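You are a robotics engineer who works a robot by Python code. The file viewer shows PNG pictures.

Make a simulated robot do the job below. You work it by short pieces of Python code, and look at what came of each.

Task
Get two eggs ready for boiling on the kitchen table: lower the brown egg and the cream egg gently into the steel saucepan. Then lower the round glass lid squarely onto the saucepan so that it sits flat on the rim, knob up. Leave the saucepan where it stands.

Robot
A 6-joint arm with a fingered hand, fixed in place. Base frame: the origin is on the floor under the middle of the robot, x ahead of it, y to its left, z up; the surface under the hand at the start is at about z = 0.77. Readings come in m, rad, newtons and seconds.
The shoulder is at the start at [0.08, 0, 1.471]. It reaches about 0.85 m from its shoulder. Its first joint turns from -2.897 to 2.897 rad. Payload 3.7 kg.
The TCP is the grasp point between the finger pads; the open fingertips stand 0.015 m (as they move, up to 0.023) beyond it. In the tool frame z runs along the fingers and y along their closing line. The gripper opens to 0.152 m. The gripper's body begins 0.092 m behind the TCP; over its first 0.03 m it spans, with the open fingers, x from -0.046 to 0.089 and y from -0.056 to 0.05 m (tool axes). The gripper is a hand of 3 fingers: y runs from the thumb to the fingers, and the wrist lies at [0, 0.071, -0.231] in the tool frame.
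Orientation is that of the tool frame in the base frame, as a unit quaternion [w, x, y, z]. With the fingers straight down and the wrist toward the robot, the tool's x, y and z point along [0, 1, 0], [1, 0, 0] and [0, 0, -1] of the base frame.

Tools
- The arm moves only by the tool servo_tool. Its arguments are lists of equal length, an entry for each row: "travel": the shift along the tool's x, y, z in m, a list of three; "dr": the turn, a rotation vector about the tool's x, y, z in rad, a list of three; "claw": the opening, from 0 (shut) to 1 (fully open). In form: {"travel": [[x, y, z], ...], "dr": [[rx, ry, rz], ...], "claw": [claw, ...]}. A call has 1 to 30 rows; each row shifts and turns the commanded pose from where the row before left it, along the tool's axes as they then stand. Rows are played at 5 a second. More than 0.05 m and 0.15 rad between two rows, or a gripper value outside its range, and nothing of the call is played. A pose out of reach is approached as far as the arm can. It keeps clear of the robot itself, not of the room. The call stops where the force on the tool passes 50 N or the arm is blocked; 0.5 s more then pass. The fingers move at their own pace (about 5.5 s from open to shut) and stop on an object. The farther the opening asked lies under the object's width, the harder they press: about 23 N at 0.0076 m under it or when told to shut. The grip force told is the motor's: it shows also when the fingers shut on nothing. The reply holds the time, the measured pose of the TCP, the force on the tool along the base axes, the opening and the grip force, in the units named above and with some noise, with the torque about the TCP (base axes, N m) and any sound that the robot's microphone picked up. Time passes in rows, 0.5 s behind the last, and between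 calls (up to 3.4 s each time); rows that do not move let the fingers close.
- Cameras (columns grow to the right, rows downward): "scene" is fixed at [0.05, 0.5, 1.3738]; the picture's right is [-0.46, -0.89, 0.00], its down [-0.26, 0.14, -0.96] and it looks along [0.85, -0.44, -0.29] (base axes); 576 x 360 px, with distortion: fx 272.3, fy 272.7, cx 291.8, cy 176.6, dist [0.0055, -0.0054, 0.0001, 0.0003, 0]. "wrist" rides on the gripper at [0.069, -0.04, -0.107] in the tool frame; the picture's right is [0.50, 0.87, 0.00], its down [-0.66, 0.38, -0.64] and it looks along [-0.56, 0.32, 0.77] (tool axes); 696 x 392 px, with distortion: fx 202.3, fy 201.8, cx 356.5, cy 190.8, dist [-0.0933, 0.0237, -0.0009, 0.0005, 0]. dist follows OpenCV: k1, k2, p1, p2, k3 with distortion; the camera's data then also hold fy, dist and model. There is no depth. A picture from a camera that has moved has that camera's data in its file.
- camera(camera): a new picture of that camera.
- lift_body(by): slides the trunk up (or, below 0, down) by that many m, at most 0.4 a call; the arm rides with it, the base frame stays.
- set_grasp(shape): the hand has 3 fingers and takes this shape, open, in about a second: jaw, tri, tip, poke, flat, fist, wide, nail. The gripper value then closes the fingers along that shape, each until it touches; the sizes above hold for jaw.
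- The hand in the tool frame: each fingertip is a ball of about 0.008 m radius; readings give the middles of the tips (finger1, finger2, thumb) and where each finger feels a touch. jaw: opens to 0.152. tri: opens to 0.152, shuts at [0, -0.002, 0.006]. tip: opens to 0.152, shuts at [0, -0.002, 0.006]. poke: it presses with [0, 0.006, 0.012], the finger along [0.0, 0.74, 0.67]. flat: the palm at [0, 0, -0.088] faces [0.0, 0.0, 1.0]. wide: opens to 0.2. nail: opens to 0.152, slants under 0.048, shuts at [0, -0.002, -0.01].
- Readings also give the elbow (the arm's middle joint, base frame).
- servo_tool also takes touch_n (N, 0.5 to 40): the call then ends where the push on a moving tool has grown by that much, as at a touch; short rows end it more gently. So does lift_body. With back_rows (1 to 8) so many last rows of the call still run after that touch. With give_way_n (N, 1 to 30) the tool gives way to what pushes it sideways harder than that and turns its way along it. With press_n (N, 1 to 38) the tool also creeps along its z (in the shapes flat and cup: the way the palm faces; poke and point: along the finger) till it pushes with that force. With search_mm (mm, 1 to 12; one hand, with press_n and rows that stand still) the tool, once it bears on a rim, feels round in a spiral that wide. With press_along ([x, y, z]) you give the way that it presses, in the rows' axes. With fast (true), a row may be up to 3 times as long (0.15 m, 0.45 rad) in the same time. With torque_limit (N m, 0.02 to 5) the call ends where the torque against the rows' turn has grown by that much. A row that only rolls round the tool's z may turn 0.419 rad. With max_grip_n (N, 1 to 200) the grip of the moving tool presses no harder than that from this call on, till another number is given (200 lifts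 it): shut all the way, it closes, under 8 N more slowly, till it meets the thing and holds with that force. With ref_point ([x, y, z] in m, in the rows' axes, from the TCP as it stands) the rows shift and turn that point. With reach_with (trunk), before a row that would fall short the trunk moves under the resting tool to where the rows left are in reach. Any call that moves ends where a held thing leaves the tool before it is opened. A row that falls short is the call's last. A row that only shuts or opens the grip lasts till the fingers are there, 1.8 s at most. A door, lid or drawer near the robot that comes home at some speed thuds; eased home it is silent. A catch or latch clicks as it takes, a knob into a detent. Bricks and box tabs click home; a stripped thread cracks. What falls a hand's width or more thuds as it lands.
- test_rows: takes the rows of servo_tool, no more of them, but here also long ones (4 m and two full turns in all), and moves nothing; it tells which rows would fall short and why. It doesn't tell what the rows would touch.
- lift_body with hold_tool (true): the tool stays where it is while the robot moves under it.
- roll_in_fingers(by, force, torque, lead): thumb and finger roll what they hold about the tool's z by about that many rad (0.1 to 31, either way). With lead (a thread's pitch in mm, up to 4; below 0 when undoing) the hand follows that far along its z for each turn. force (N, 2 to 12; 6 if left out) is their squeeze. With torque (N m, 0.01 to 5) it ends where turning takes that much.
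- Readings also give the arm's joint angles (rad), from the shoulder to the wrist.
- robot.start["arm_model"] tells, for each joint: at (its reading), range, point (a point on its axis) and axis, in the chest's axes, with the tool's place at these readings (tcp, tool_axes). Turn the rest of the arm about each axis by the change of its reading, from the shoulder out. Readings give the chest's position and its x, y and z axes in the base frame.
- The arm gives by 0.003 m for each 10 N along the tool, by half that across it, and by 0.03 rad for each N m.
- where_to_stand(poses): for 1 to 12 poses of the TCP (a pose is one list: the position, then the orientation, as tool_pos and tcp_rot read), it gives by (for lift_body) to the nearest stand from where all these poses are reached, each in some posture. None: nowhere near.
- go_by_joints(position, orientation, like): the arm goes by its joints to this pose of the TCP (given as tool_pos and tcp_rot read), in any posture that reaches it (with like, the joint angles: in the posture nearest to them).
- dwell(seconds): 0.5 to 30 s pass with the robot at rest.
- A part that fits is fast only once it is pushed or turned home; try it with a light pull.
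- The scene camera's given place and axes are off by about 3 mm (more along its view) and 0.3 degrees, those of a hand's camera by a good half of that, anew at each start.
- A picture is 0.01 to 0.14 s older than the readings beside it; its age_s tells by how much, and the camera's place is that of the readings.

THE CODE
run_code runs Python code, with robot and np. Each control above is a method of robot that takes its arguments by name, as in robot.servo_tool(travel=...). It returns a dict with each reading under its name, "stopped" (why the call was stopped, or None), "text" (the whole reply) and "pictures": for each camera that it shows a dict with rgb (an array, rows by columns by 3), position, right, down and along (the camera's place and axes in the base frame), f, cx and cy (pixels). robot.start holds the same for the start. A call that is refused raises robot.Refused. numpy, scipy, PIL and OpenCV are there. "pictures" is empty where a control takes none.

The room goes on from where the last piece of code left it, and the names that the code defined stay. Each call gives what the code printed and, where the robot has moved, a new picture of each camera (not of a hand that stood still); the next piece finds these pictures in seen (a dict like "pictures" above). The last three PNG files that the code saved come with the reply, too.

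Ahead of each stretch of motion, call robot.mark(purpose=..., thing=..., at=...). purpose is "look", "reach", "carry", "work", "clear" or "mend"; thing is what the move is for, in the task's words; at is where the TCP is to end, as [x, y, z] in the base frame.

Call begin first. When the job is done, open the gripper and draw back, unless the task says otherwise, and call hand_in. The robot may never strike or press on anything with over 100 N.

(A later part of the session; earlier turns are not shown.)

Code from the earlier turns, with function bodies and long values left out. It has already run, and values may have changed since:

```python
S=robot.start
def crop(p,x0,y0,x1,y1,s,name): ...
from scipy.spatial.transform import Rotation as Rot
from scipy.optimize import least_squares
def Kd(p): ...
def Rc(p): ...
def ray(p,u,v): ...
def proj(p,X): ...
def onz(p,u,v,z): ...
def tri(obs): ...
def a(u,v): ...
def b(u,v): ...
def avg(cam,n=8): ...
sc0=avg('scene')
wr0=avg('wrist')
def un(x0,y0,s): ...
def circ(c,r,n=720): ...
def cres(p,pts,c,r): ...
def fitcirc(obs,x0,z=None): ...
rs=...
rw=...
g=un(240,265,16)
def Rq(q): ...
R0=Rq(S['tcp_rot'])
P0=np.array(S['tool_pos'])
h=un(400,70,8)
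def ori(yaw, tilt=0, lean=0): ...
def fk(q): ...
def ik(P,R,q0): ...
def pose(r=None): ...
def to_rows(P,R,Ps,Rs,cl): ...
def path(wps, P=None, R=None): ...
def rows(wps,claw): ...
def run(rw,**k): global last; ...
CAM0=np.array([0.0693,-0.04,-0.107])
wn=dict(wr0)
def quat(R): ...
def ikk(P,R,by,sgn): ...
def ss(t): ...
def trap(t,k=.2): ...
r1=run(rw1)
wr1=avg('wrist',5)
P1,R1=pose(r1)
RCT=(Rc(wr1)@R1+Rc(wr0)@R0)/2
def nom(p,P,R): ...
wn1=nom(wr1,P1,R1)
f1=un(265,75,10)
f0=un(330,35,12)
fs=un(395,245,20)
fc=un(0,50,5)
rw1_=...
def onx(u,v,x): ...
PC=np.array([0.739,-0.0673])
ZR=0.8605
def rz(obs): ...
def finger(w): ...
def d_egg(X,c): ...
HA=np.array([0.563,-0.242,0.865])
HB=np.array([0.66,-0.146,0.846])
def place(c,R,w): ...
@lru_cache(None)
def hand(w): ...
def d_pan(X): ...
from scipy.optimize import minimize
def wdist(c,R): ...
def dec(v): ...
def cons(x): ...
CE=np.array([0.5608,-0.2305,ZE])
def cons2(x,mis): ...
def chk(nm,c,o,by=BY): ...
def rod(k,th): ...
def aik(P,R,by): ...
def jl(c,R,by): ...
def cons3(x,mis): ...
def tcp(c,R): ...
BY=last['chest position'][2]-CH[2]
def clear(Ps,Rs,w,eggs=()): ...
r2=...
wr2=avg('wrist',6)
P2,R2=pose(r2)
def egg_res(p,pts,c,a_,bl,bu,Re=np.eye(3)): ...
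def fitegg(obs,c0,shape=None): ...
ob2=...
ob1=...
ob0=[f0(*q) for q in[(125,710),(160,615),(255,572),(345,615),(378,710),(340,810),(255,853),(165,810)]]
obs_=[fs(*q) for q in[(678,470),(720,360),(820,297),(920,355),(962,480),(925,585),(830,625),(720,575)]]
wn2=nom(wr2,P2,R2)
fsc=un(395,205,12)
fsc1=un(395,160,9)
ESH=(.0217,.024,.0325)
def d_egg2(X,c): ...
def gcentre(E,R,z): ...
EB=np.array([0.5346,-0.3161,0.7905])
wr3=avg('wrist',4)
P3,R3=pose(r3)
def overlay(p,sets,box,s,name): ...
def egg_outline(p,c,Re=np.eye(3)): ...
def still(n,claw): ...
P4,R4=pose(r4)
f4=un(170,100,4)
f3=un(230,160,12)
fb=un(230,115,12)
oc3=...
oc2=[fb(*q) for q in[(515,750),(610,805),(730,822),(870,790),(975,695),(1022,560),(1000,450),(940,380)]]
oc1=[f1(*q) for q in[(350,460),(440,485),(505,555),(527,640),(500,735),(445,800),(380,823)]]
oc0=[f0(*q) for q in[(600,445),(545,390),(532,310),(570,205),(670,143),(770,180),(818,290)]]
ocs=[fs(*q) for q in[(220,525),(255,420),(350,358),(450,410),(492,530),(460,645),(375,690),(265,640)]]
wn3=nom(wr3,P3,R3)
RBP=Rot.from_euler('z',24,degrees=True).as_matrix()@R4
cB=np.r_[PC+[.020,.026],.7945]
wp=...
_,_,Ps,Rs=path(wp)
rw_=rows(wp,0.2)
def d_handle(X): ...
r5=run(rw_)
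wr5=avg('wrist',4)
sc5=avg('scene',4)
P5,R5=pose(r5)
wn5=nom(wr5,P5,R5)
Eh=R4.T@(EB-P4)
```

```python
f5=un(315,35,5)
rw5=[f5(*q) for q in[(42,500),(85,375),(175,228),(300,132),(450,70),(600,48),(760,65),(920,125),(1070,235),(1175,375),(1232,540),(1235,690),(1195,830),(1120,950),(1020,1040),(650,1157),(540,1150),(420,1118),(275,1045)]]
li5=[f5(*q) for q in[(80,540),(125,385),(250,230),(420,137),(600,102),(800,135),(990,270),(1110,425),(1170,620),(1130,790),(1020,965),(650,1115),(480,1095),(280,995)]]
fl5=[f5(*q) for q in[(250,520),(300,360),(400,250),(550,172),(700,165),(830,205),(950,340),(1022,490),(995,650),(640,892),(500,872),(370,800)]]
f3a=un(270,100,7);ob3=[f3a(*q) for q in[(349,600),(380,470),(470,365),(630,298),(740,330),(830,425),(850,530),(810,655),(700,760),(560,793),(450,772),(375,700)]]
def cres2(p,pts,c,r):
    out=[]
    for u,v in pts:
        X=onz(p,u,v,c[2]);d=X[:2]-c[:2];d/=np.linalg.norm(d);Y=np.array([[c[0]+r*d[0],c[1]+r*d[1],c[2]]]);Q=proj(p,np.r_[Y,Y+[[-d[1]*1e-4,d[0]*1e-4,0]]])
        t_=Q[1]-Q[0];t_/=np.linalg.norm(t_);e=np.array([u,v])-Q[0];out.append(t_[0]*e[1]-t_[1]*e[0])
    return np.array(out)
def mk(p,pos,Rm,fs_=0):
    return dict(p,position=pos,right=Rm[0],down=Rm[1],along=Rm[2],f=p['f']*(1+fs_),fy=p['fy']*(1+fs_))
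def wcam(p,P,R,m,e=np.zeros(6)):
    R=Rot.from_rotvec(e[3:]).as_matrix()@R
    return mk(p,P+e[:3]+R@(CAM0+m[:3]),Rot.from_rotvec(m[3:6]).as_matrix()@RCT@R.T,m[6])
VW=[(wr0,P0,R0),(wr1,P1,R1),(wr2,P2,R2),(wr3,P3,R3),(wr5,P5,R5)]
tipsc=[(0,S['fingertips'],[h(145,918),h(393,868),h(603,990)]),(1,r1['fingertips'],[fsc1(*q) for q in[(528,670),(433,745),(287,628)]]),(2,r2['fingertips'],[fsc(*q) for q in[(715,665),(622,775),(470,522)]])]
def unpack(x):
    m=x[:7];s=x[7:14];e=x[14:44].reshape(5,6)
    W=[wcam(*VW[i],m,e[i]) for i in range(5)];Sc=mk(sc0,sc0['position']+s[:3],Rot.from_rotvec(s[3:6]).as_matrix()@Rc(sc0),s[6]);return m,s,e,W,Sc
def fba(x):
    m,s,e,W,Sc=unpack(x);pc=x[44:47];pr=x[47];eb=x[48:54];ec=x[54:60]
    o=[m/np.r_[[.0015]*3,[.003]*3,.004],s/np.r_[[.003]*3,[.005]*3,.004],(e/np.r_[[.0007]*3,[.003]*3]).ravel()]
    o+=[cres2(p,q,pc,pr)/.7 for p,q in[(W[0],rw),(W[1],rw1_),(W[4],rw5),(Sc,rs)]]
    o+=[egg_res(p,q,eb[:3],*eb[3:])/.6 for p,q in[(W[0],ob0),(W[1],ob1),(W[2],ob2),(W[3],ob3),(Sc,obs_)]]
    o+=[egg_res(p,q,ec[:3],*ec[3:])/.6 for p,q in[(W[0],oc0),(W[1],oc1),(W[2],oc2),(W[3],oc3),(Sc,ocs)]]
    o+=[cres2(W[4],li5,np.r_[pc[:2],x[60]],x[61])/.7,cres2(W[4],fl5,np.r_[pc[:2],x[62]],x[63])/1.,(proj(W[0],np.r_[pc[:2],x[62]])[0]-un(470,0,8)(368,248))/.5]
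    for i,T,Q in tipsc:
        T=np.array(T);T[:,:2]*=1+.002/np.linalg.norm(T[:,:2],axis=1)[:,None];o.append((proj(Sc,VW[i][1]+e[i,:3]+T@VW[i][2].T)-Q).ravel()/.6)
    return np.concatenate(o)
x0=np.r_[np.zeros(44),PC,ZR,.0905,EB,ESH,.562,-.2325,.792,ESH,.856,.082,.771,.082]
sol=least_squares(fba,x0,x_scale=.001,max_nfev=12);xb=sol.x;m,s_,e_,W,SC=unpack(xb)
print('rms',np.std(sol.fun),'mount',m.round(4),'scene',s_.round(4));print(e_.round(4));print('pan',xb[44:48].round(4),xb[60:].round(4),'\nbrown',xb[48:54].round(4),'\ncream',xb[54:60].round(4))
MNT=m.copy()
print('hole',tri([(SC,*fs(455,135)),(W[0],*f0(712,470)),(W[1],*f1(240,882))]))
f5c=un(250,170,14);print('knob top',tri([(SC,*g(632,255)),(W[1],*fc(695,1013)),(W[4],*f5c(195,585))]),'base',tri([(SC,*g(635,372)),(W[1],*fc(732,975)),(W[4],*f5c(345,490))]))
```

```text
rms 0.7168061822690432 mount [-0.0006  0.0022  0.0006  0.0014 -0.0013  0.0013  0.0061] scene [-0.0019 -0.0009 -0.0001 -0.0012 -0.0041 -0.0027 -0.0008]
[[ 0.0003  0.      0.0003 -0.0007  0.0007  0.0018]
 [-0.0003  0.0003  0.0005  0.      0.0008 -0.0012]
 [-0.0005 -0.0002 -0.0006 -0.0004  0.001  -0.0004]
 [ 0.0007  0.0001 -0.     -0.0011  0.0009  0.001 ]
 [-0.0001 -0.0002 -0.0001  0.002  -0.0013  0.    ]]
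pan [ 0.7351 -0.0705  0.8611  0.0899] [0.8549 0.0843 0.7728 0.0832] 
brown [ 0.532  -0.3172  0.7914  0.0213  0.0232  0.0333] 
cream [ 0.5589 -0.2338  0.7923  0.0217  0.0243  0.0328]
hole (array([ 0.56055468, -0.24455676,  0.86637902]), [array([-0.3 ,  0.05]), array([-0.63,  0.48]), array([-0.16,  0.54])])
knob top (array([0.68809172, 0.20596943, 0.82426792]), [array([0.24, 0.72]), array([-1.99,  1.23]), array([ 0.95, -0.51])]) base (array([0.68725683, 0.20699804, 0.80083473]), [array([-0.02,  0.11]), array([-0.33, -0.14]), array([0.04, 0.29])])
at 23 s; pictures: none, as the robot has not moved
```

```python
PC=np.array([0.7353,-0.0703]);ZR=.861;EC=np.array([0.5594,-0.2333,0.792])
def d_pan(X):
    r=np.linalg.norm(X[...,:2]-PC,axis=-1);z=X[...,2]
    return np.minimum(np.hypot(r-0.0845,np.maximum(z-.855,0))-.0015,np.hypot(r-0.087,z-.8575)-.004)
cB=np.r_[PC+[.021,.027],.7955]
T=tcp(cB,RBP);clear([T],[RBP],.052)
def descend(T,R,claw,n=12,slow=.006,over=.006):
    P,Rn=pose();A=T+[0,0,slow];u=trap(np.arange(1,n+1)/n,.25)
    Ps=[np.r_[P[:2]+(A-P)[:2]*min(1,3*x),P[2]+(A-P)[2]*x] for x in u]+[T+[0,0,z] for z in np.arange(slow-.001,-over-1e-6,-.001)]
    rv=Rot.from_matrix(R@Rn.T).as_rotvec()
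    Rs=[Rot.from_rotvec(rv*min(1,3*x)).as_matrix()@Rn for x in u]+[R]*(len(Ps)-n)
    return to_rows(P,Rn,Ps,Rs,[claw]*len(Ps))
rw_=descend(T,RBP,.2);tt=robot.test_rows(**rw_)['text'];print(tt,T)
robot.mark(purpose='carry',thing='brown egg',at=T.tolist())
if tt.startswith('every'): r6=run(rw_,touch_n=1.5)
```

```text
[ 0.754 -0.045  0.801] handle 0.027 pan 0.007 floor 0.775 eggs [] [ 0.66  1.09 -1.13  1.98] 0.594
every row is in reach
fingertips at the last pose, as now bent (base frame): [[0.763, -0.069, 0.78], [0.732, -0.033, 0.783], [0.775, -0.029, 0.801]] [ 0.75434444 -0.04544616  0.80075069]
stopped: stopped in row 19: the force on the tool changed by as much as was asked; the commanded pose now lies on the row's line, as far along as the tool got
clock: 29.2
tool_pos: [0.7553, -0.0458, 0.7997]
tcp_rot: [-0.239, 0.878, -0.408, 0.074]
wrist_force: [0.0, 0.0, 0.7]
ft_torque: [0.0, -0.01, 0.01]
grip_width: 0.0383
grip_force: 5.0
shape: jaw
fingertips: [[0.0244, 0.0139, 0.006], [-0.0244, 0.0147, 0.006], [0.0005, -0.0257, 0.0056]]
touch: [[0.0193, 0.0111, 0.0059], [-0.0177, 0.0123, 0.0047], [-0.0009, -0.02, 0.0048]]
joint angles: [0.295, 1.049, 0.0, 0.621, 1.101, -1.121, 1.953]
elbow: [0.3806, -0.0909, 0.9737]
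joints allow a turn about the tool's z of: [0.698, -0.175]
trunk travel left (down, up): [-0.477, 0.363]
chest position: [0.0009, -0.0006, 1.1162]
chest axes: [[1.0, 0.0, 0.0], [0.0, 1.0, 0.0001], [0.0, -0.0001, 1.0]]
stopped in row 19: the force on the tool changed by as much as was asked; the commanded pose now lies on the row's line, as far along as the tool got
at 29 s; pictures: scene, wrist
```

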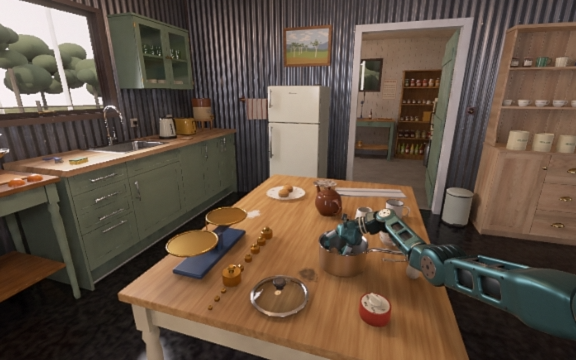

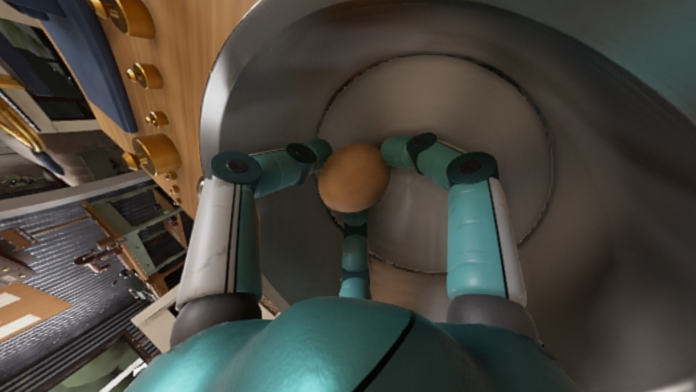

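```python
P6,R6=pose(r6)
robot.mark(purpose='clear',thing='brown egg',at=(P6+[0,0,.11]).tolist())
r7=run(still(2,0.345))
wr7=avg('wrist',4);P7,R7=pose(r7);W7=wcam(wr7,P7,R7,MNT)
Eh=R3.T@(xb[48:51]-P3-e_[3,:3]);EBP=P6+R6@Eh;print(Eh,EBP,EBP[:2]-PC)
overlay(W7,[egg_outline(W7,EBP),proj(W7,circ([*PC,.7728],.0832,120))],(170,20,570,320),3,'a.png')
```

```text
stopped: None
clock: 30.8
tool_pos: [0.7554, -0.0457, 0.7998]
tcp_rot: [-0.239, 0.878, -0.408, 0.074]
wrist_force: [0.8, 0.1, 0.0]
mean force: [0.01, 0.09, 0.4]
ft_torque: [-0.04, 0.0, 0.01]
grip_width: 0.0514
grip_force: 0.0
shape: jaw
fingertips: [[0.0298, 0.0168, 0.0059], [-0.0298, 0.0176, 0.005], [0.0004, -0.035, 0.0061]]
touch: [[0.0262, 0.0207, 0.0149], -, -]
joint angles: [0.295, 1.049, 0.0, 0.621, 1.101, -1.121, 1.953]
elbow: [0.3806, -0.0909, 0.9737]
joints allow a turn about the tool's z of: [0.698, -0.175]
trunk travel left (down, up): [-0.477, 0.363]
chest position: [0.0009, -0.0005, 1.1162]
chest axes: [[1.0, 0.0, 0.0], [0.0, 1.0, 0.0], [0.0, 0.0, 1.0]]
[0.00071808 0.00318359 0.0034631 ] [ 0.7547282  -0.04685545  0.79509533] [0.0194282  0.02344455]
at 31 s; pictures: scene, wrist, a.png
```

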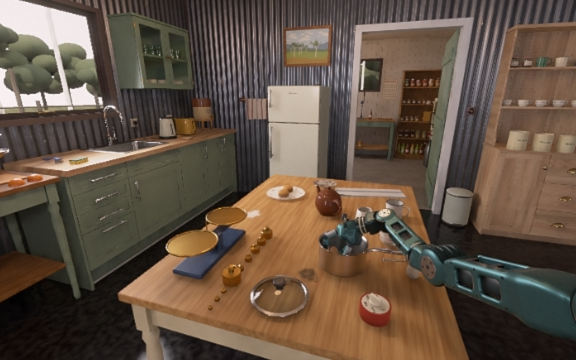

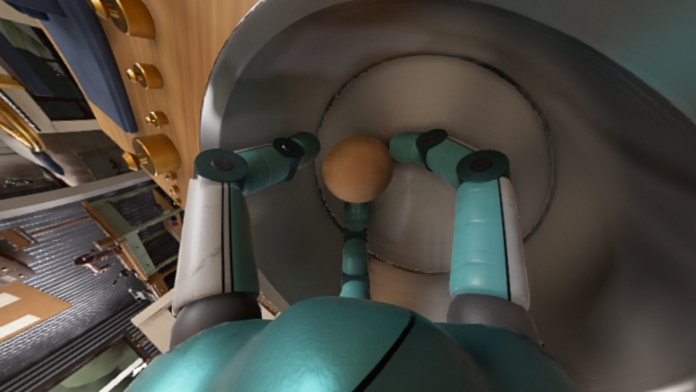

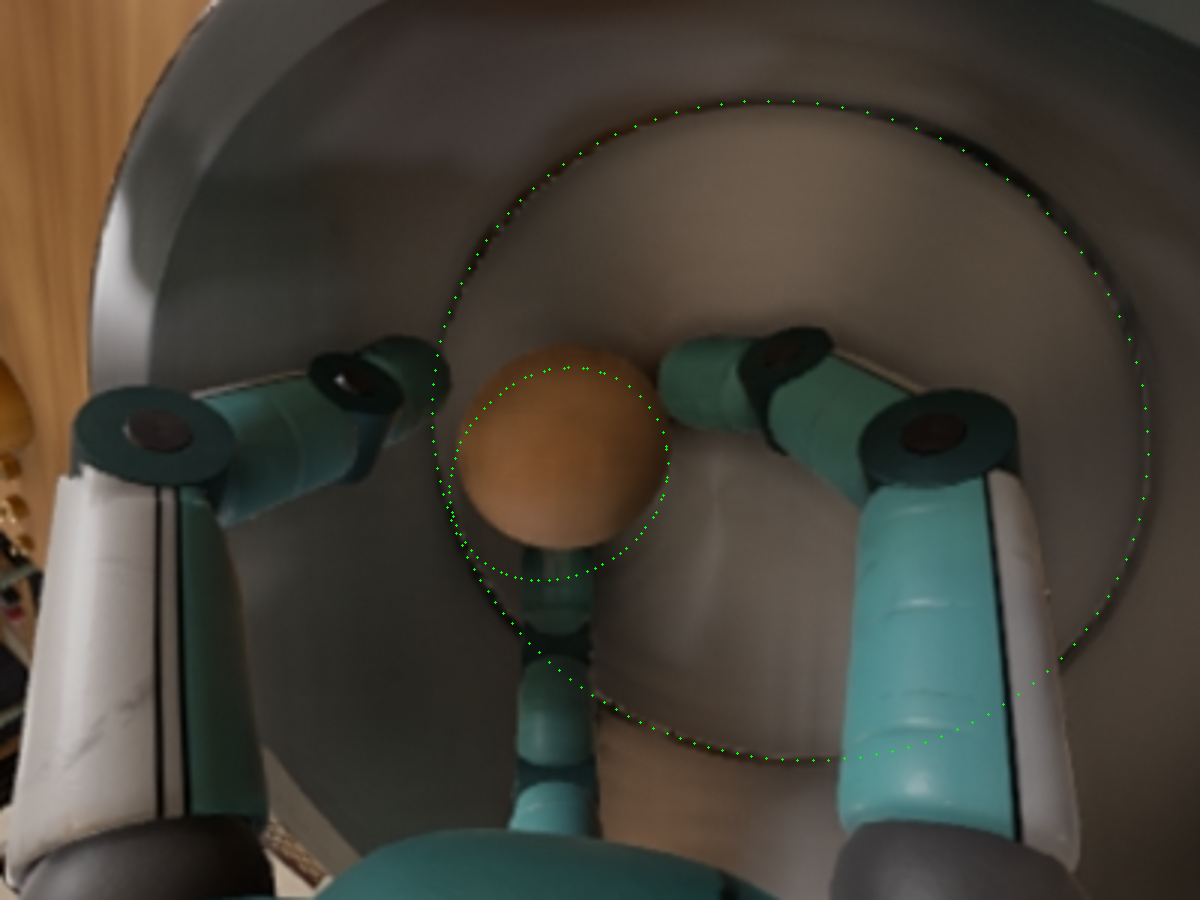

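```python
A1=P7-R7[:,2]*.02
wp=[(4,A1,R7),(7,np.r_[A1[:2]+[-.006,-.006],.925],R7)]
_,_,Ps,Rs=path(wp);clear(Ps,Rs,.052)
robot.mark(purpose='clear',thing='brown egg',at=Ps[-1].tolist())
r8=run(rows(wp,.345))
wr8=avg('wrist',4);sc8=avg('scene',4);P8,R8=pose(r8);W8=wcam(wr8,P8,R8,MNT)
overlay(W8,[egg_outline(W8,EBP),proj(W8,circ([*PC,.7728],.0832,120)),proj(W8,circ([*PC,ZR],.09,120))],(310,30,570,270),5,'a.png')
crop(sc8,310,220,430,290,10,'b.png')
```

```text
[ 0.755 -0.047  0.801] handle 0.026 pan 0.007 floor 0.775 eggs [] [ 0.64  1.1  -1.13  1.96] 0.595
[ 0.753 -0.049  0.805] handle 0.027 pan 0.009 floor 0.779 eggs [] [ 0.67  1.09 -1.14  1.99] 0.593
[ 0.751 -0.051  0.811] handle 0.029 pan 0.008 floor 0.785 eggs [] [ 0.71  1.08 -1.16  2.01] 0.59
[ 0.749 -0.053  0.817] handle 0.033 pan 0.008 floor 0.791 eggs [] [ 0.75  1.07 -1.18  2.04] 0.588
[ 0.748 -0.054  0.828] handle 0.042 pan 0.007 floor 0.802 eggs [] [ 0.79  1.06 -1.2   2.08] 0.585
[ 0.747 -0.055  0.845] handle 0.057 pan 0.012 floor 0.819 eggs [] [ 0.83  1.04 -1.23  2.13] 0.581
[ 0.745 -0.056  0.866] handle 0.065 pan 0.023 floor 0.840 eggs [] [ 0.88  1.02 -1.27  2.18] 0.577
[ 0.744 -0.057  0.887] handle 0.075 pan 0.039 floor 0.861 eggs [] [ 0.91  1.01 -1.3   2.23] 0.573
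[ 0.744 -0.058  0.906] handle 0.085 pan 0.048 floor 0.880 eggs [] [ 0.93  1.   -1.32  2.27] 0.571
[ 0.743 -0.059  0.92 ] handle 0.092 pan 0.057 floor 0.894 eggs [] [ 0.94  0.99 -1.34  2.29] 0.57
[ 0.743 -0.059  0.925] handle 0.095 pan 0.061 floor 0.899 eggs [] [ 0.95  0.99 -1.35  2.3 ] 0.57
stopped: None
clock: 33.3
tool_pos: [0.7443, -0.0599, 0.926]
tcp_rot: [-0.239, 0.878, -0.408, 0.074]
wrist_force: [-0.3, -0.1, 1.0]
ft_torque: [0.02, 0.0, 0.02]
grip_width: 0.052
grip_force: 0.1
shape: jaw
fingertips: [[0.0301, 0.0184, 0.0063], [-0.0298, 0.0176, 0.005], [0.0004, -0.035, 0.0061]]
joint angles: [0.323, 1.124, 0.0, 0.941, 0.993, -1.342, 2.3]
elbow: [0.3873, -0.101, 0.9988]
joints allow a turn about the tool's z of: [0.524, -0.524]
trunk travel left (down, up): [-0.477, 0.363]
chest position: [0.0009, -0.0006, 1.1162]
chest axes: [[1.0, 0.0, 0.0], [0.0, 1.0, 0.0001], [0.0, -0.0001, 1.0]]
at 33 s; pictures: scene, wrist, a.png, b.png
```

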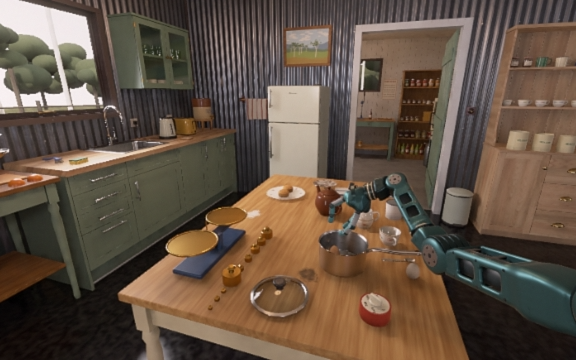

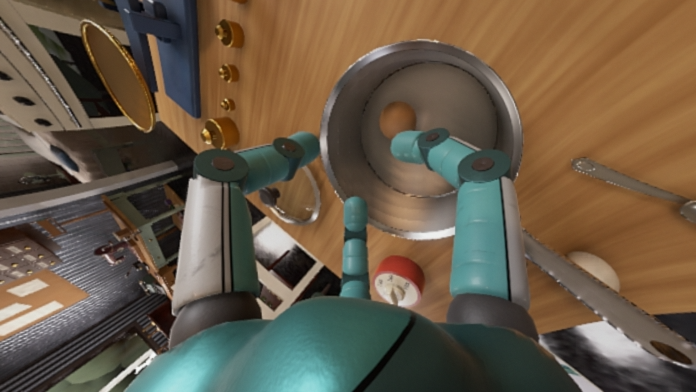

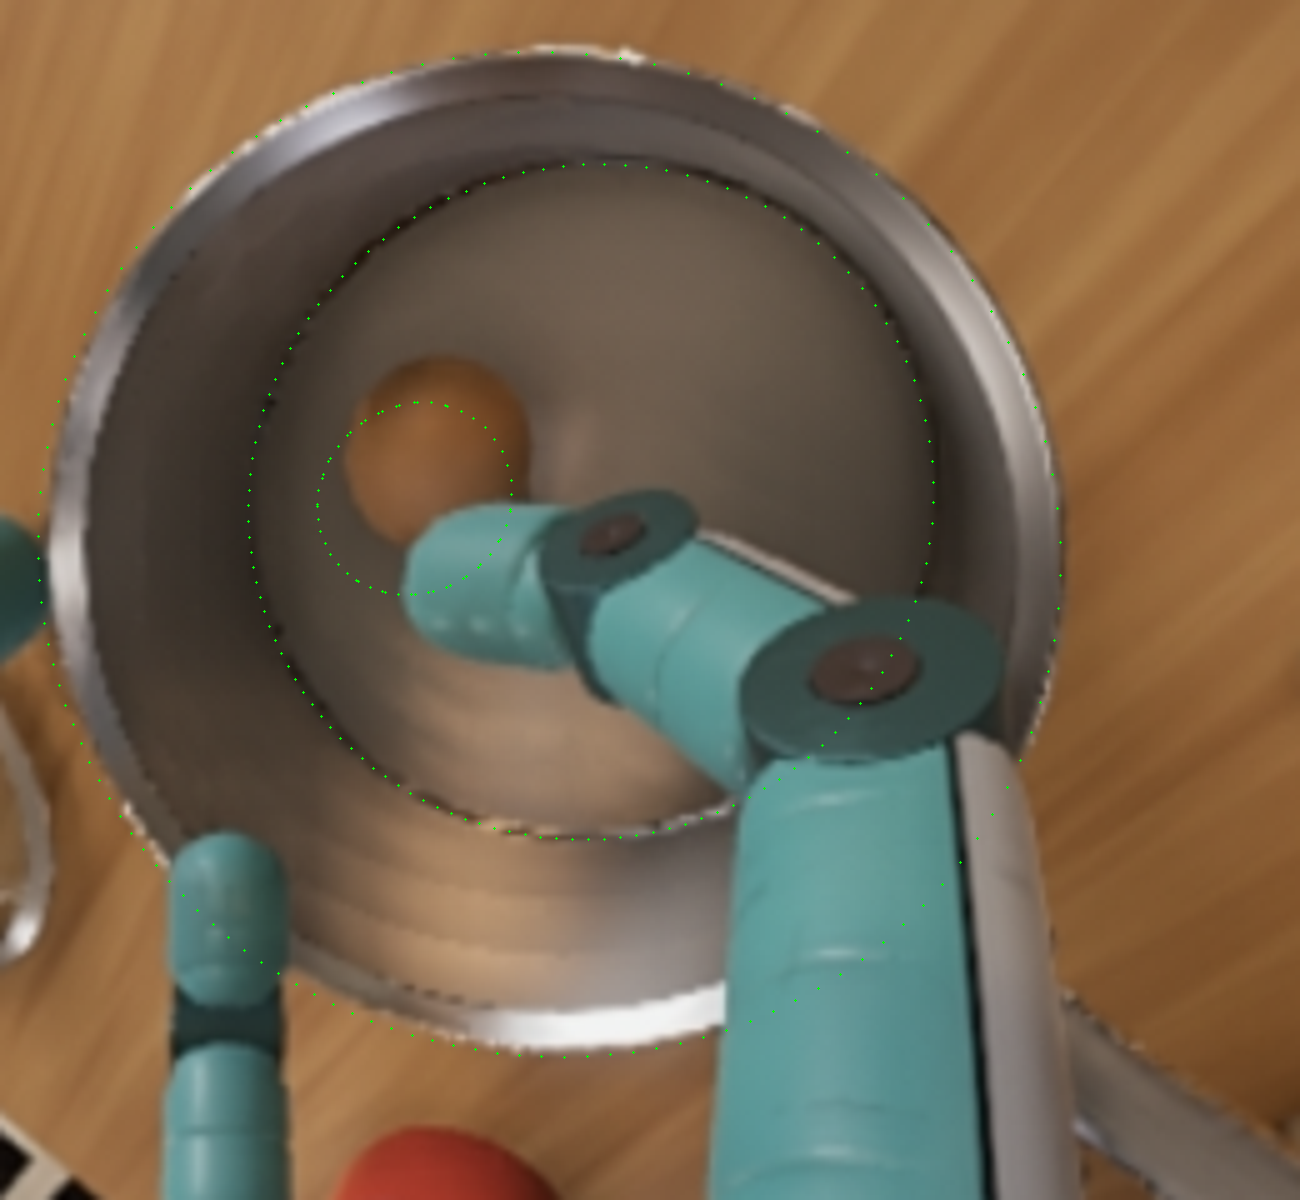

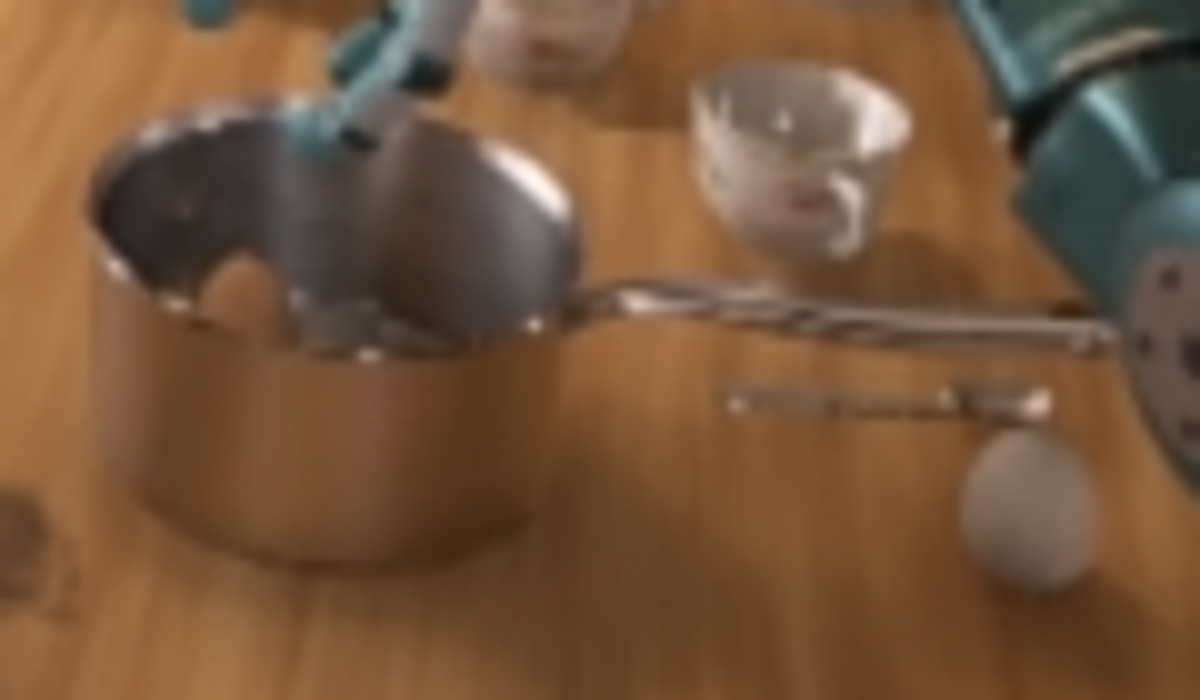

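```python
f8=un(310,30,5)
ob8=[f8(*q) for q in[(400,545),(358,512),(343,455),(370,390),(440,354),(505,380),(532,445),(525,495)]]
f8s=un(310,220,10);os8=[f8s(*q) for q in[(198,305),(215,270),(245,252),(275,275),(292,320)]]
def fitfree(obs,c0):
    def f(x):
        Re=Rot.from_rotvec([x[3],x[4],0]).as_matrix()
        return np.concatenate([egg_res(p,q,x[:3],*xb[51:54],Re) for p,q in obs]+[[500*(x[2]-.7955),x[3],x[4]]])
    s=least_squares(f,np.r_[c0,0,0],x_scale=[.01,.01,.01,1,1]);return s.x.round(4),np.std(s.fun)
xx=fitfree([(W8,ob8),(SC,os8)],EBP);print(xx,xx[0][:2]-PC)
EB2=xx[0][:3].copy()
HA=np.array([0.5608,-0.2442,0.865]);HB=np.array([0.658,-0.148,0.848])
gC=np.r_[EC[:2],.7935];ZP=.7975
def cons4(x,mis):
    cc=np.r_[PC+x[3:5]/100,ZP];Rc_=ori(*(x[:3]*10));m=x[8]/1000;Rp=ori(*(x[5:8]*10))
    Xc,rad=place(cc,Rc_,.051);X2,_=place(cc,Rc_,.04)
    out=[d_pan(Xc)-rad-m,d_egg(Xc,EB2)-rad-m,d_egg(X2,EB2)-rad-m,[np.linalg.norm((cc-EB2)[:2])-.0435-m],Xc[:,2]-rad-.7765]
    for w in(.04,.068):
        X,_=place(gC,Rp,w);out+=[d_handle(X)-rad-m-.002,X[:,2]-rad-.772]
    return np.r_[1000*np.concatenate(out),jl(cc,Rc_,BY),jl(cc+[0,0,.09],Rc_,BY),jl(gC,Rp,BY),jl(gC+[0,0,.03],Rp,BY),mis-np.degrees(np.linalg.norm(Rp[2]-Rc_[2])),5-np.hypot(*x[3:5])]
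for mis in(3,8,14,25,45):
    res=[]
    for base in([18.6,2.4,8.5,-.5,-2.4],[18,2,27,-.5,2.],[19,1,6,-1,-1],[21,2.5,25,0,2.5]):
        for pk in([23.8,1.5,17.5],[18,1,8],[18,1.5,24],[17.5,.2,24],[22,1.5,12]):
            s=minimize(lambda x:-x[8],np.r_[base,pk,0],constraints=dict(type='ineq',fun=cons4,args=(mis,)),method='SLSQP',options=dict(maxiter=80))
            if cons4(s.x,mis).min()>-.3: res.append(s.x)
    res.sort(key=lambda x:-x[8]);print('mis',mis);prev=None
    for x in res[:8]:
        if prev is None or np.abs(prev-x).max()>.5: print((x[:8]*10).round(0),x[8].round(1))
        prev=x
```

```text
(array([ 0.7624, -0.0539,  0.7957,  0.3083,  0.3232]), np.float64(0.25597553514182464)) [0.0271 0.0164]
mis 3
[184.  18.  88.   1. -25. 161. -17. 237.] 5.1
[184.  18.  88.   1. -25. 161.  17.  57.] 5.1
[183.  18.  98.   1. -23. 230.  16. 152.] 3.8
mis 8
[184.  21.  89.   1. -27. 162. -14. 235.] 6.5
[184.  21.  89.   1. -27. 162.  14.  55.] 6.5
[184.  21.  89.   1. -27. 162. -14. 235.] 6.5
[184.  21.  89.   1. -27. 162.  14.  55.] 6.5
[183.  20.  93.   2. -26. 234.  15. 163.] 5.7
mis 14
[184.  22.  88.   1. -28. 238.  14. 179.] 6.7
[184.  22.  88.   1. -28. 165.  -9. 240.] 6.7
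[184.  22.  88.   1. -28. 164.   8.  66.] 6.7
[184.  22.  88.   1. -28. 239.  15. 174.] 6.7
[184.  22.  88.   1. -28. 164.   8.  66.] 6.7
[184.  22.  88.   1. -28. 166.  -8. 238.] 6.7
mis 25
[184.  22.  88.   1. -28. 175.   4. 241.] 6.7
[184.  22.  88.   1. -28. 171.  -1.  78.] 6.7
[184.  22.  88.   1. -28. 171.  -3. 239.] 6.7
[184.  22.  88.   1. -28. 174.   2. 240.] 6.7
[184.  22.  88.   1. -28. 238.  14. 175.] 6.7
mis 45
[184.  22.  88.   1. -28. 174.   2. 240.] 6.7
[184.  22.  88.   1. -28. 172.   1.  79.] 6.7
[184.  22.  88.   1. -28. 180.  14. 240.] 6.7
[184.  22.  88.   1. -28. 174.   2. 240.] 6.7
[184.  22.  88.   1. -28. 171.  -1.  78.] 6.7
[184.  22.  88.   1. -28. 238.  14. 175.] 6.7
[184.  22.  88.   1. -28. 180.  15. 240.] 6.7
at 33 s; pictures: none, as the robot has not moved
```

```python
def cons5(x):
    cc=np.r_[PC+x[3:5]/100,ZP];Rc_=ori(*(x[:3]*10));m=x[5]/1000
    Xc,rad=place(cc,Rc_,.050);X2,_=place(cc,Rc_,.04)
    out=[d_pan(Xc)-rad-m,d_egg(Xc,EB2)-rad-m-.002,d_egg(X2,EB2)-rad-m-.002,[np.linalg.norm((cc-EB2)[:2])-.0435-m-.002],Xc[:,2]-rad-.7765]
    return np.r_[1000*np.concatenate(out),jl(cc,Rc_,BY)+[4,0,0],5-np.hypot(*x[3:5])]
s=minimize(lambda x:-x[5],[18.4,2.2,8.8,.1,-2.8,0],constraints=dict(type='ineq',fun=cons5),method='SLSQP');xp=s.x;print((xp*10).round(1))
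RCP=ori(*(xp[:3]*10));cC=np.r_[PC+xp[3:5]/100,ZP]
clear([tcp(cC,RCP)+[0,0,z] for z in(.1,.06,.03,0)],[RCP]*4,.05,[EB2+[0,0,.003]])
for o in[(236,15,168),(238,14,180),(172,0,0),(174,3,240),(177,8,240),(168,5,70),(180,14,240)]:
    R=ori(*o);print(o,'mismatch',np.degrees(np.linalg.norm(R[2]-RCP[2])).round())
    for w in(.039,.06):clear([tcp(gC,R)],[R],w)
```

```text
[184.7  23.1  85.8   0.6 -30.9  64.8]
[ 0.736 -0.099  0.903] handle 0.065 pan 0.042 floor 0.876 eggs [0.065] [ 0.68 -0.25 -1.28  2.88] 0.592
[ 0.736 -0.099  0.863] handle 0.038 pan 0.014 floor 0.836 eggs [0.034] [ 0.67 -0.26 -1.2   2.9 ] 0.593
[ 0.736 -0.099  0.833] handle 0.031 pan 0.010 floor 0.806 eggs [0.018] [ 0.62 -0.27 -1.13  2.92] 0.596
[ 0.736 -0.099  0.803] handle 0.025 pan 0.006 floor 0.776 eggs [0.01] [ 0.55 -0.28 -1.04  2.95] 0.6
(236, 15, 168) mismatch 13.0
[ 0.558 -0.233  0.799] handle 0.008 pan 0.089 floor 0.776 eggs [] [ 1.55  0.86 -1.89  1.88] 0.483
[ 0.558 -0.233  0.799] handle 0.010 pan 0.084 floor 0.773 eggs [] [ 1.55  0.86 -1.89  1.88] 0.483
(238, 14, 180) mismatch 15.0
[ 0.558 -0.233  0.799] handle 0.009 pan 0.091 floor 0.776 eggs [] [ 1.48  0.91 -1.91  1.86] 0.495
[ 0.558 -0.233  0.799] handle 0.010 pan 0.086 floor 0.774 eggs [] [ 1.48  0.91 -1.91  1.86] 0.495
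(172, 0, 0) mismatch 23.0
[ 0.559 -0.233  0.8  ] handle 0.009 pan 0.106 floor 0.783 eggs [] [ 1.6   0.23 -1.64  2.88] 0.474
[ 0.559 -0.233  0.8  ] handle 0.012 pan 0.103 floor 0.783 eggs [] [ 1.6   0.23 -1.64  2.88] 0.474
(174, 3, 240) mismatch 26.0
[ 0.559 -0.234  0.799] handle 0.009 pan 0.107 floor 0.782 eggs [] [ 1.59  0.31 -1.64  2.86] 0.475
[ 0.559 -0.234  0.799] handle 0.012 pan 0.104 floor 0.781 eggs [] [ 1.59  0.31 -1.64  2.86] 0.475
(177, 8, 240) mismatch 30.0
[ 0.559 -0.234  0.799] handle 0.009 pan 0.108 floor 0.779 eggs [] [ 1.57  0.44 -1.62  2.83] 0.479
[ 0.559 -0.234  0.799] handle 0.012 pan 0.105 floor 0.778 eggs [] [ 1.57  0.44 -1.62  2.83] 0.479
(168, 5, 70) mismatch 18.0
[ 0.56  -0.233  0.799] handle 0.008 pan 0.097 floor 0.781 eggs [] [ 1.62  0.08 -1.63  2.91] 0.47
[ 0.56  -0.233  0.799] handle 0.011 pan 0.097 floor 0.781 eggs [] [ 1.62  0.08 -1.63  2.91] 0.47
(180, 14, 240) mismatch 36.0
[ 0.559 -0.235  0.799] handle 0.010 pan 0.111 floor 0.776 eggs [] [ 1.54  0.59 -1.6   2.8 ] 0.484
[ 0.559 -0.235  0.799] handle 0.013 pan 0.108 floor 0.774 eggs [] [ 1.54  0.59 -1.6   2.8 ] 0.484
at 33 s; pictures: none, as the robot has not moved
```

```python
RC=ori(238,14,176)
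gC,w_=gcentre(EC,RC,.7925);TC=tcp(gC,RC)
dirC=ori(0,21,150)[:,2]*-1
clear([TC+dirC*s for s in np.arange(.1,-.001,-.0125)],[RC]*9,.075,[EC+[0,0,.003]])
preC=TC+dirC*.10
wp=[(9,np.array([0.60,-0.17,0.945]),ori(232,15,200)),(7,preC,RC)]
_,_,Ps,Rs=path(wp);print();clear(Ps,Rs,.075,[EC+[0,0,.003]])
rw_=rows(wp,.495);tt=robot.test_rows(**rw_)['text'];print(tt)
```

```text
[ 0.527 -0.215  0.892] handle 0.012 pan 0.113 floor 0.864 eggs [0.063] [ 1.74  1.03 -2.11  2.16] 0.447
[ 0.531 -0.218  0.88 ] handle 0.002 pan 0.108 floor 0.852 eggs [0.052] [ 1.71  1.01 -2.09  2.12] 0.452
[ 0.535 -0.22   0.868] handle -0.004 pan 0.105 floor 0.841 eggs [0.042] [ 1.69  0.99 -2.06  2.08] 0.457
[ 0.538 -0.222  0.857] handle -0.001 pan 0.102 floor 0.829 eggs [0.033] [ 1.66  0.97 -2.04  2.04] 0.462
[ 0.542 -0.224  0.845] handle 0.004 pan 0.099 floor 0.817 eggs [0.024] [ 1.63  0.96 -2.02  2.  ] 0.468
[ 0.546 -0.226  0.833] handle 0.010 pan 0.094 floor 0.806 eggs [0.018] [ 1.6   0.94 -1.99  1.97] 0.474
[ 0.55  -0.229  0.822] handle 0.015 pan 0.089 floor 0.794 eggs [0.014] [ 1.57  0.92 -1.96  1.93] 0.48
[ 0.554 -0.231  0.81 ] handle 0.014 pan 0.085 floor 0.782 eggs [0.014] [ 1.53  0.91 -1.94  1.89] 0.486
[ 0.558 -0.233  0.798] handle 0.012 pan 0.083 floor 0.771 eggs [0.016] [ 1.49  0.9  -1.91  1.86] 0.493

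[ 0.741 -0.063  0.927] handle 0.090 pan 0.054 floor 0.897 eggs [0.218] [ 0.95  0.99 -1.36  2.3 ] 0.569
[ 0.73  -0.071  0.928] handle 0.083 pan 0.053 floor 0.900 eggs [0.211] [ 1.01  0.98 -1.41  2.31] 0.563
[ 0.715 -0.083  0.931] handle 0.073 pan 0.049 floor 0.904 eggs [0.199] [ 1.09  0.97 -1.48  2.32] 0.554
[ 0.697 -0.098  0.934] handle 0.066 pan 0.047 floor 0.908 eggs [0.181] [ 1.17  0.96 -1.56  2.33] 0.543
[ 0.676 -0.114  0.937] handle 0.065 pan 0.053 floor 0.911 eggs [0.162] [ 1.25  0.95 -1.65  2.34] 0.532
[ 0.654 -0.13   0.94 ] handle 0.067 pan 0.066 floor 0.914 eggs [0.144] [ 1.33  0.95 -1.74  2.33] 0.52
[ 0.633 -0.146  0.943] handle 0.067 pan 0.079 floor 0.916 eggs [0.13] [ 1.4   0.96 -1.82  2.33] 0.508
[ 0.615 -0.16   0.944] handle 0.067 pan 0.080 floor 0.918 eggs [0.12] [ 1.46  0.97 -1.89  2.32] 0.498
[ 0.6   -0.17   0.945] handle 0.067 pan 0.085 floor 0.918 eggs [0.114] [ 1.51  0.98 -1.95  2.31] 0.49
[ 0.587 -0.179  0.942] handle 0.063 pan 0.088 floor 0.915 eggs [0.108] [ 1.56  1.   -1.99  2.3 ] 0.482
[ 0.573 -0.188  0.934] handle 0.054 pan 0.091 floor 0.907 eggs [0.099] [ 1.6   1.01 -2.02  2.28] 0.473
[ 0.559 -0.196  0.924] handle 0.043 pan 0.095 floor 0.897 eggs [0.091] [ 1.65  1.02 -2.05  2.25] 0.465
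[ 0.546 -0.204  0.913] handle 0.031 pan 0.100 floor 0.885 eggs [0.08] [ 1.68  1.03 -2.08  2.22] 0.458
[ 0.536 -0.21   0.902] handle 0.020 pan 0.106 floor 0.875 eggs [0.071] [ 1.71  1.03 -2.09  2.19] 0.452
[ 0.529 -0.214  0.895] handle 0.014 pan 0.111 floor 0.867 eggs [0.065] [ 1.73  1.03 -2.11  2.17] 0.448
[ 0.527 -0.215  0.892] handle 0.012 pan 0.113 floor 0.864 eggs [0.063] [ 1.74  1.03 -2.11  2.16] 0.447
would fall short: row 12, 13, 14, 15 (row 12: joint 5 at its end (1 is at the shoulder); short by 0.021 m and 0.035 rad; the last pose is in reach with the trunk moved by 0.1 m; with reach_with the robot looks for a place from which the rows are in reach)
fingertips at the last pose, as now bent (base frame): [[0.542, -0.245, 0.89], [0.493, -0.213, 0.877], [0.544, -0.184, 0.89]]
at 33 s; pictures: scene, wrist
```

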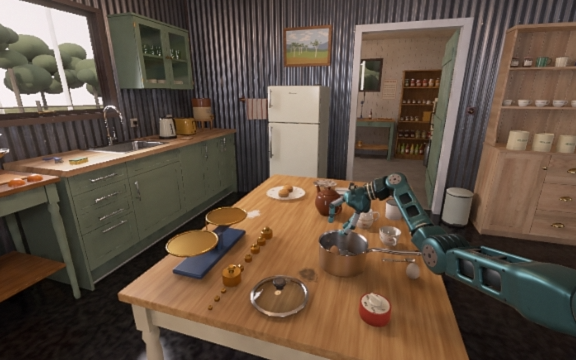

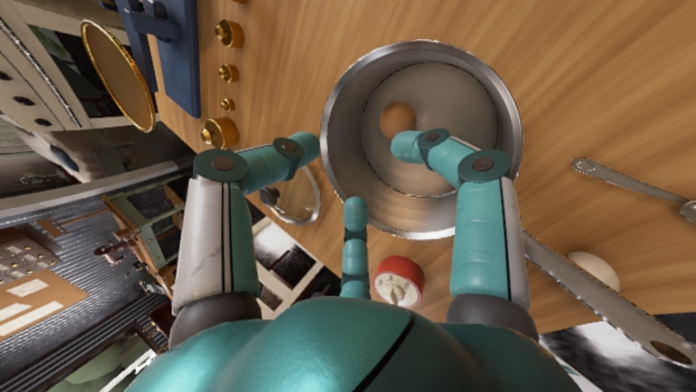

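```python
best=[]
for yaw in(168,172,176,180):
  for tilt,lean in[(0,0),(4,240),(4,290),(8,240),(8,290),(4,340),(4,180),(8,200)]:
    R=ori(yaw,tilt,lean);gC,_=gcentre(EC,R,.7915)
    X,rad=place(gC,R,.039);m0=(d_handle(X)-rad).min()
    bb=(-1,)
    for dt in(10,15,20,25):
      for dl in(150,170,190,210):
        d=-ori(0,dt,dl)[:,2];mm=1;ok=True
        for s in np.arange(0,.101,.01):
            X,rad=place(gC+d*s,R,.08);mm=min(mm,(d_handle(X)-rad).min(),(d_egg(X,EC)-rad).min()+.002)
            q,_=aik(tcp(gC+d*s,R),R,BY);ok&=q[6]<2.96 and q[5]>-1.97
        if ok and mm>bb[0]:bb=(round(mm,4),dt,dl)
    if bb[0]>0: print((yaw,tilt,lean),'mis',np.degrees(np.linalg.norm(R[2]-RCP[2])).round(),'shut',m0.round(4),'approach',bb)
```

```text
(168, 0, 0) mis 23.0 shut 0.0101 approach (np.float64(0.0063), 15, 210)
(168, 4, 340) mis 23.0 shut 0.0136 approach (np.float64(0.0056), 15, 210)
(168, 4, 180) mis 25.0 shut 0.0077 approach (np.float64(0.0025), 25, 210)
(172, 0, 0) mis 23.0 shut 0.0085 approach (np.float64(0.0058), 10, 210)
(172, 4, 240) mis 27.0 shut 0.01 approach (np.float64(0.0058), 10, 210)
(172, 4, 290) mis 26.0 shut 0.0123 approach (np.float64(0.0059), 10, 210)
(172, 4, 340) mis 23.0 shut 0.0119 approach (np.float64(0.0057), 10, 210)
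(172, 4, 180) mis 24.0 shut 0.0058 approach (np.float64(0.0058), 10, 210)
(172, 8, 200) mis 28.0 shut 0.0055 approach (np.float64(0.0027), 20, 210)
(176, 0, 0) mis 23.0 shut 0.0066 approach (np.float64(0.0035), 10, 210)
(176, 4, 240) mis 27.0 shut 0.0079 approach (np.float64(0.0035), 10, 210)
(176, 4, 290) mis 26.0 shut 0.0105 approach (np.float64(0.0036), 10, 210)
(176, 8, 240) mis 30.0 shut 0.0093 approach (np.float64(0.0036), 10, 210)
(176, 8, 290) mis 30.0 shut 0.0137 approach (np.float64(0.0036), 10, 210)
(176, 4, 340) mis 24.0 shut 0.01 approach (np.float64(0.0036), 10, 210)
(176, 4, 180) mis 24.0 shut 0.0036 approach (np.float64(0.0036), 10, 210)
(176, 8, 200) mis 28.0 shut 0.0035 approach (np.float64(0.0041), 10, 210)
(180, 0, 0) mis 23.0 shut 0.0041 approach (np.float64(0.0011), 10, 210)
(180, 4, 240) mis 27.0 shut 0.0056 approach (np.float64(0.0011), 10, 210)
(180, 4, 290) mis 26.0 shut 0.0084 approach (np.float64(0.0011), 10, 210)
(180, 8, 240) mis 30.0 shut 0.007 approach (np.float64(0.0013), 10, 210)
(180, 8, 290) mis 30.0 shut 0.0125 approach (np.float64(0.0011), 10, 210)
(180, 4, 340) mis 24.0 shut 0.008 approach (np.float64(0.0014), 10, 210)
(180, 4, 180) mis 24.0 shut 0.0013 approach (np.float64(0.0012), 10, 210)
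(180, 8, 200) mis 28.0 shut 0.0013 approach (np.float64(0.0018), 10, 210)
at 33 s; pictures: none, as the robot has not moved
```

```python
for yaw in(170,174,178):
  for tilt,lean in[(4,290),(7,290),(10,290),(4,330),(7,320)]:
    R=ori(yaw,tilt,lean);gC,_=gcentre(EC,R,.7915)
    X,rad=place(gC,R,.039);m0=(d_handle(X)-rad).min()
    bb=(-1,)
    for dt in(5,10,15,20):
      for dl in(230,250,270,290,310):
        d=-ori(0,dt,dl)[:,2];mm=1;ok=True
        for s in np.arange(0,.101,.01):
            X,rad=place(gC+d*s,R,.076);mm=min(mm,(d_handle(X)-rad).min()-s*.04,(d_egg(X,EC)-rad).min()+.002)
            q,_=aik(tcp(gC+d*s,R),R,BY);ok&=q[6]<2.96 and q[5]>-1.97
        if ok and mm>bb[0]:bb=(round(mm,4),dt,dl)
    if bb[0]>0: print((yaw,tilt,lean),'mis',np.degrees(np.linalg.norm(R[2]-RCP[2])).round(),'shut',m0.round(4),'approach',bb)
```

```text
(170, 4, 290) mis 26.0 shut 0.0132 approach (np.float64(0.0138), 20, 250)
(170, 7, 290) mis 29.0 shut 0.0137 approach (np.float64(0.0137), 20, 250)
(170, 10, 290) mis 31.0 shut 0.0138 approach (np.float64(0.0093), 20, 270)
(170, 4, 330) mis 24.0 shut 0.0131 approach (np.float64(0.0144), 10, 290)
(170, 7, 320) mis 26.0 shut 0.0139 approach (np.float64(0.0139), 20, 250)
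(174, 4, 290) mis 26.0 shut 0.0114 approach (np.float64(0.0139), 10, 290)
(174, 7, 290) mis 29.0 shut 0.0137 approach (np.float64(0.0137), 10, 290)
(174, 10, 290) mis 31.0 shut 0.0138 approach (np.float64(0.0138), 20, 250)
(174, 4, 330) mis 24.0 shut 0.0113 approach (np.float64(0.0144), 10, 290)
(174, 7, 320) mis 27.0 shut 0.0139 approach (np.float64(0.0139), 20, 250)
(178, 4, 290) mis 26.0 shut 0.0096 approach (np.float64(0.0129), 15, 270)
(178, 7, 290) mis 29.0 shut 0.0125 approach (np.float64(0.0137), 15, 270)
(178, 10, 290) mis 32.0 shut 0.0138 approach (np.float64(0.0138), 15, 270)
(178, 4, 330) mis 25.0 shut 0.0094 approach (np.float64(0.0126), 15, 270)
(178, 7, 320) mis 27.0 shut 0.0127 approach (np.float64(0.0139), 15, 270)
at 33 s; pictures: none, as the robot has not moved
```

```python
RC=ori(173,5,330)
gC,w_=gcentre(EC,RC,.7925);TC=tcp(gC,RC)
dirC=-ori(0,12,275)[:,2]
clear([TC+dirC*s for s in np.arange(.1,-.001,-.0125)],[RC]*9,.076,[EC+[0,0,.003]])
preC=TC+dirC*.10
wp=[(9,np.array([0.62,-0.205,0.935]),ori(186,7,255)),(7,preC,RC)]
_,_,Ps,Rs=path(wp);print();clear(Ps,Rs,.076,[EC+[0,0,.003]])
mn=min((d_handle(place(p_+r_[:,2]*.006,r_,.076)[0])-hand(.076)[1]).min() for p_,r_ in zip(Ps,Rs))
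rw_=rows(wp,.5);tt=robot.test_rows(**rw_)['text'];print(tt)
if tt.startswith('every') and mn>.02:
    robot.mark(purpose='reach',thing='cream egg',at=TC.tolist())
    r9=run(rw_);wr9=avg('wrist',4);P9,R9=pose(r9);W9=wcam(wr9,P9,R9,MNT)
    e=(HB-HA)/np.linalg.norm(HB-HA);l=np.cross([0,0,1],e)
    HL=np.array([HA+e*s+l*k for s in np.arange(0,.14,.004) for k in(-.013,.013)]+[HA+.013*(l*np.cos(t_)-e*np.sin(t_)) for t_ in np.linspace(0,np.pi,14)])
    overlay(W9,[egg_outline(W9,EC),proj(W9,HL)],(200,50,460,240),5,'a.png')
```

```text
[ 0.562 -0.254  0.896] handle 0.027 pan 0.129 floor 0.876 eggs [0.066] [ 1.45  0.27 -1.86  2.89] 0.5
[ 0.561 -0.252  0.884] handle 0.022 pan 0.125 floor 0.864 eggs [0.055] [ 1.46  0.27 -1.84  2.89] 0.498
[ 0.561 -0.249  0.872] handle 0.019 pan 0.122 floor 0.852 eggs [0.045] [ 1.47  0.27 -1.82  2.89] 0.497
[ 0.561 -0.246  0.86 ] handle 0.019 pan 0.118 floor 0.840 eggs [0.035] [ 1.48  0.26 -1.8   2.89] 0.495
[ 0.561 -0.244  0.847] handle 0.020 pan 0.113 floor 0.827 eggs [0.027] [ 1.48  0.26 -1.78  2.88] 0.495
[ 0.561 -0.241  0.835] handle 0.022 pan 0.108 floor 0.815 eggs [0.02] [ 1.49  0.25 -1.75  2.88] 0.494
[ 0.56  -0.239  0.823] handle 0.025 pan 0.105 floor 0.803 eggs [0.016] [ 1.49  0.25 -1.73  2.88] 0.494
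[ 0.56  -0.236  0.811] handle 0.023 pan 0.102 floor 0.791 eggs [0.015] [ 1.49  0.25 -1.71  2.87] 0.494
[ 0.56  -0.234  0.798] handle 0.015 pan 0.101 floor 0.779 eggs [0.017] [ 1.49  0.24 -1.68  2.87] 0.494

[ 0.741 -0.064  0.926] handle 0.089 pan 0.053 floor 0.897 eggs [0.216] [ 0.96  0.98 -1.35  2.32] 0.569
[ 0.732 -0.075  0.927] handle 0.078 pan 0.049 floor 0.897 eggs [0.206] [ 1.01  0.93 -1.38  2.39] 0.563
[ 0.719 -0.091  0.928] handle 0.065 pan 0.041 floor 0.899 eggs [0.188] [ 1.08  0.87 -1.43  2.48] 0.555
[ 0.703 -0.111  0.93 ] handle 0.057 pan 0.040 floor 0.901 eggs [0.165] [ 1.15  0.79 -1.49  2.57] 0.547
[ 0.685 -0.133  0.931] handle 0.055 pan 0.051 floor 0.903 eggs [0.143] [ 1.2   0.71 -1.55  2.66] 0.539
[ 0.666 -0.155  0.933] handle 0.054 pan 0.062 floor 0.906 eggs [0.123] [ 1.24  0.64 -1.62  2.73] 0.533
[ 0.648 -0.175  0.934] handle 0.052 pan 0.064 floor 0.909 eggs [0.109] [ 1.27  0.57 -1.68  2.79] 0.529
[ 0.632 -0.192  0.935] handle 0.051 pan 0.071 floor 0.912 eggs [0.101] [ 1.29  0.51 -1.73  2.82] 0.526
[ 0.62  -0.205  0.935] handle 0.049 pan 0.080 floor 0.913 eggs [0.098] [ 1.31  0.47 -1.77  2.85] 0.523
[ 0.609 -0.215  0.933] handle 0.046 pan 0.088 floor 0.912 eggs [0.095] [ 1.34  0.43 -1.8   2.86] 0.519
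[ 0.598 -0.225  0.927] handle 0.040 pan 0.096 floor 0.908 eggs [0.091] [ 1.37  0.4  -1.82  2.88] 0.514
[ 0.587 -0.234  0.92 ] handle 0.036 pan 0.105 floor 0.901 eggs [0.086] [ 1.4   0.36 -1.84  2.89] 0.51
[ 0.577 -0.242  0.912] handle 0.035 pan 0.113 floor 0.893 eggs [0.082] [ 1.42  0.33 -1.85  2.89] 0.506
[ 0.569 -0.248  0.904] handle 0.033 pan 0.121 floor 0.885 eggs [0.074] [ 1.44  0.3  -1.86  2.89] 0.503
[ 0.564 -0.253  0.898] handle 0.029 pan 0.127 floor 0.879 eggs [0.068] [ 1.45  0.28 -1.86  2.89] 0.501
[ 0.562 -0.254  0.896] handle 0.027 pan 0.129 floor 0.876 eggs [0.066] [ 1.45  0.27 -1.86  2.89] 0.5
every row is in reach
fingertips at the last pose, as now bent (base frame): [[0.537, -0.281, 0.891], [0.546, -0.221, 0.893], [0.594, -0.257, 0.888]]
stopped: None
clock: 36.8
tool_pos: [0.5586, -0.2547, 0.8962]
tcp_rot: [-0.012, -0.662, 0.749, 0.04]
wrist_force: [0.5, 0.9, 0.4]
ft_torque: [-0.03, 0.01, 0.02]
grip_width: 0.075
grip_force: 0.1
shape: jaw
fingertips: [[0.0398, 0.0235, 0.0064], [-0.0405, 0.0233, 0.0058], [0.0001, -0.0463, 0.0064]]
joint angles: [0.539, 0.972, 0.0, 1.473, 0.276, -1.864, 2.897]
elbow: [0.3383, -0.1533, 0.9547]
joints allow a turn about the tool's z of: [0.175, -0.698]
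trunk travel left (down, up): [-0.477, 0.363]
chest position: [0.0009, -0.0008, 1.1162]
chest axes: [[1.0, 0.0, 0.0001], [0.0, 1.0, 0.0003], [-0.0001, -0.0003, 1.0]]
at 37 s; pictures: scene, wrist, a.png
```

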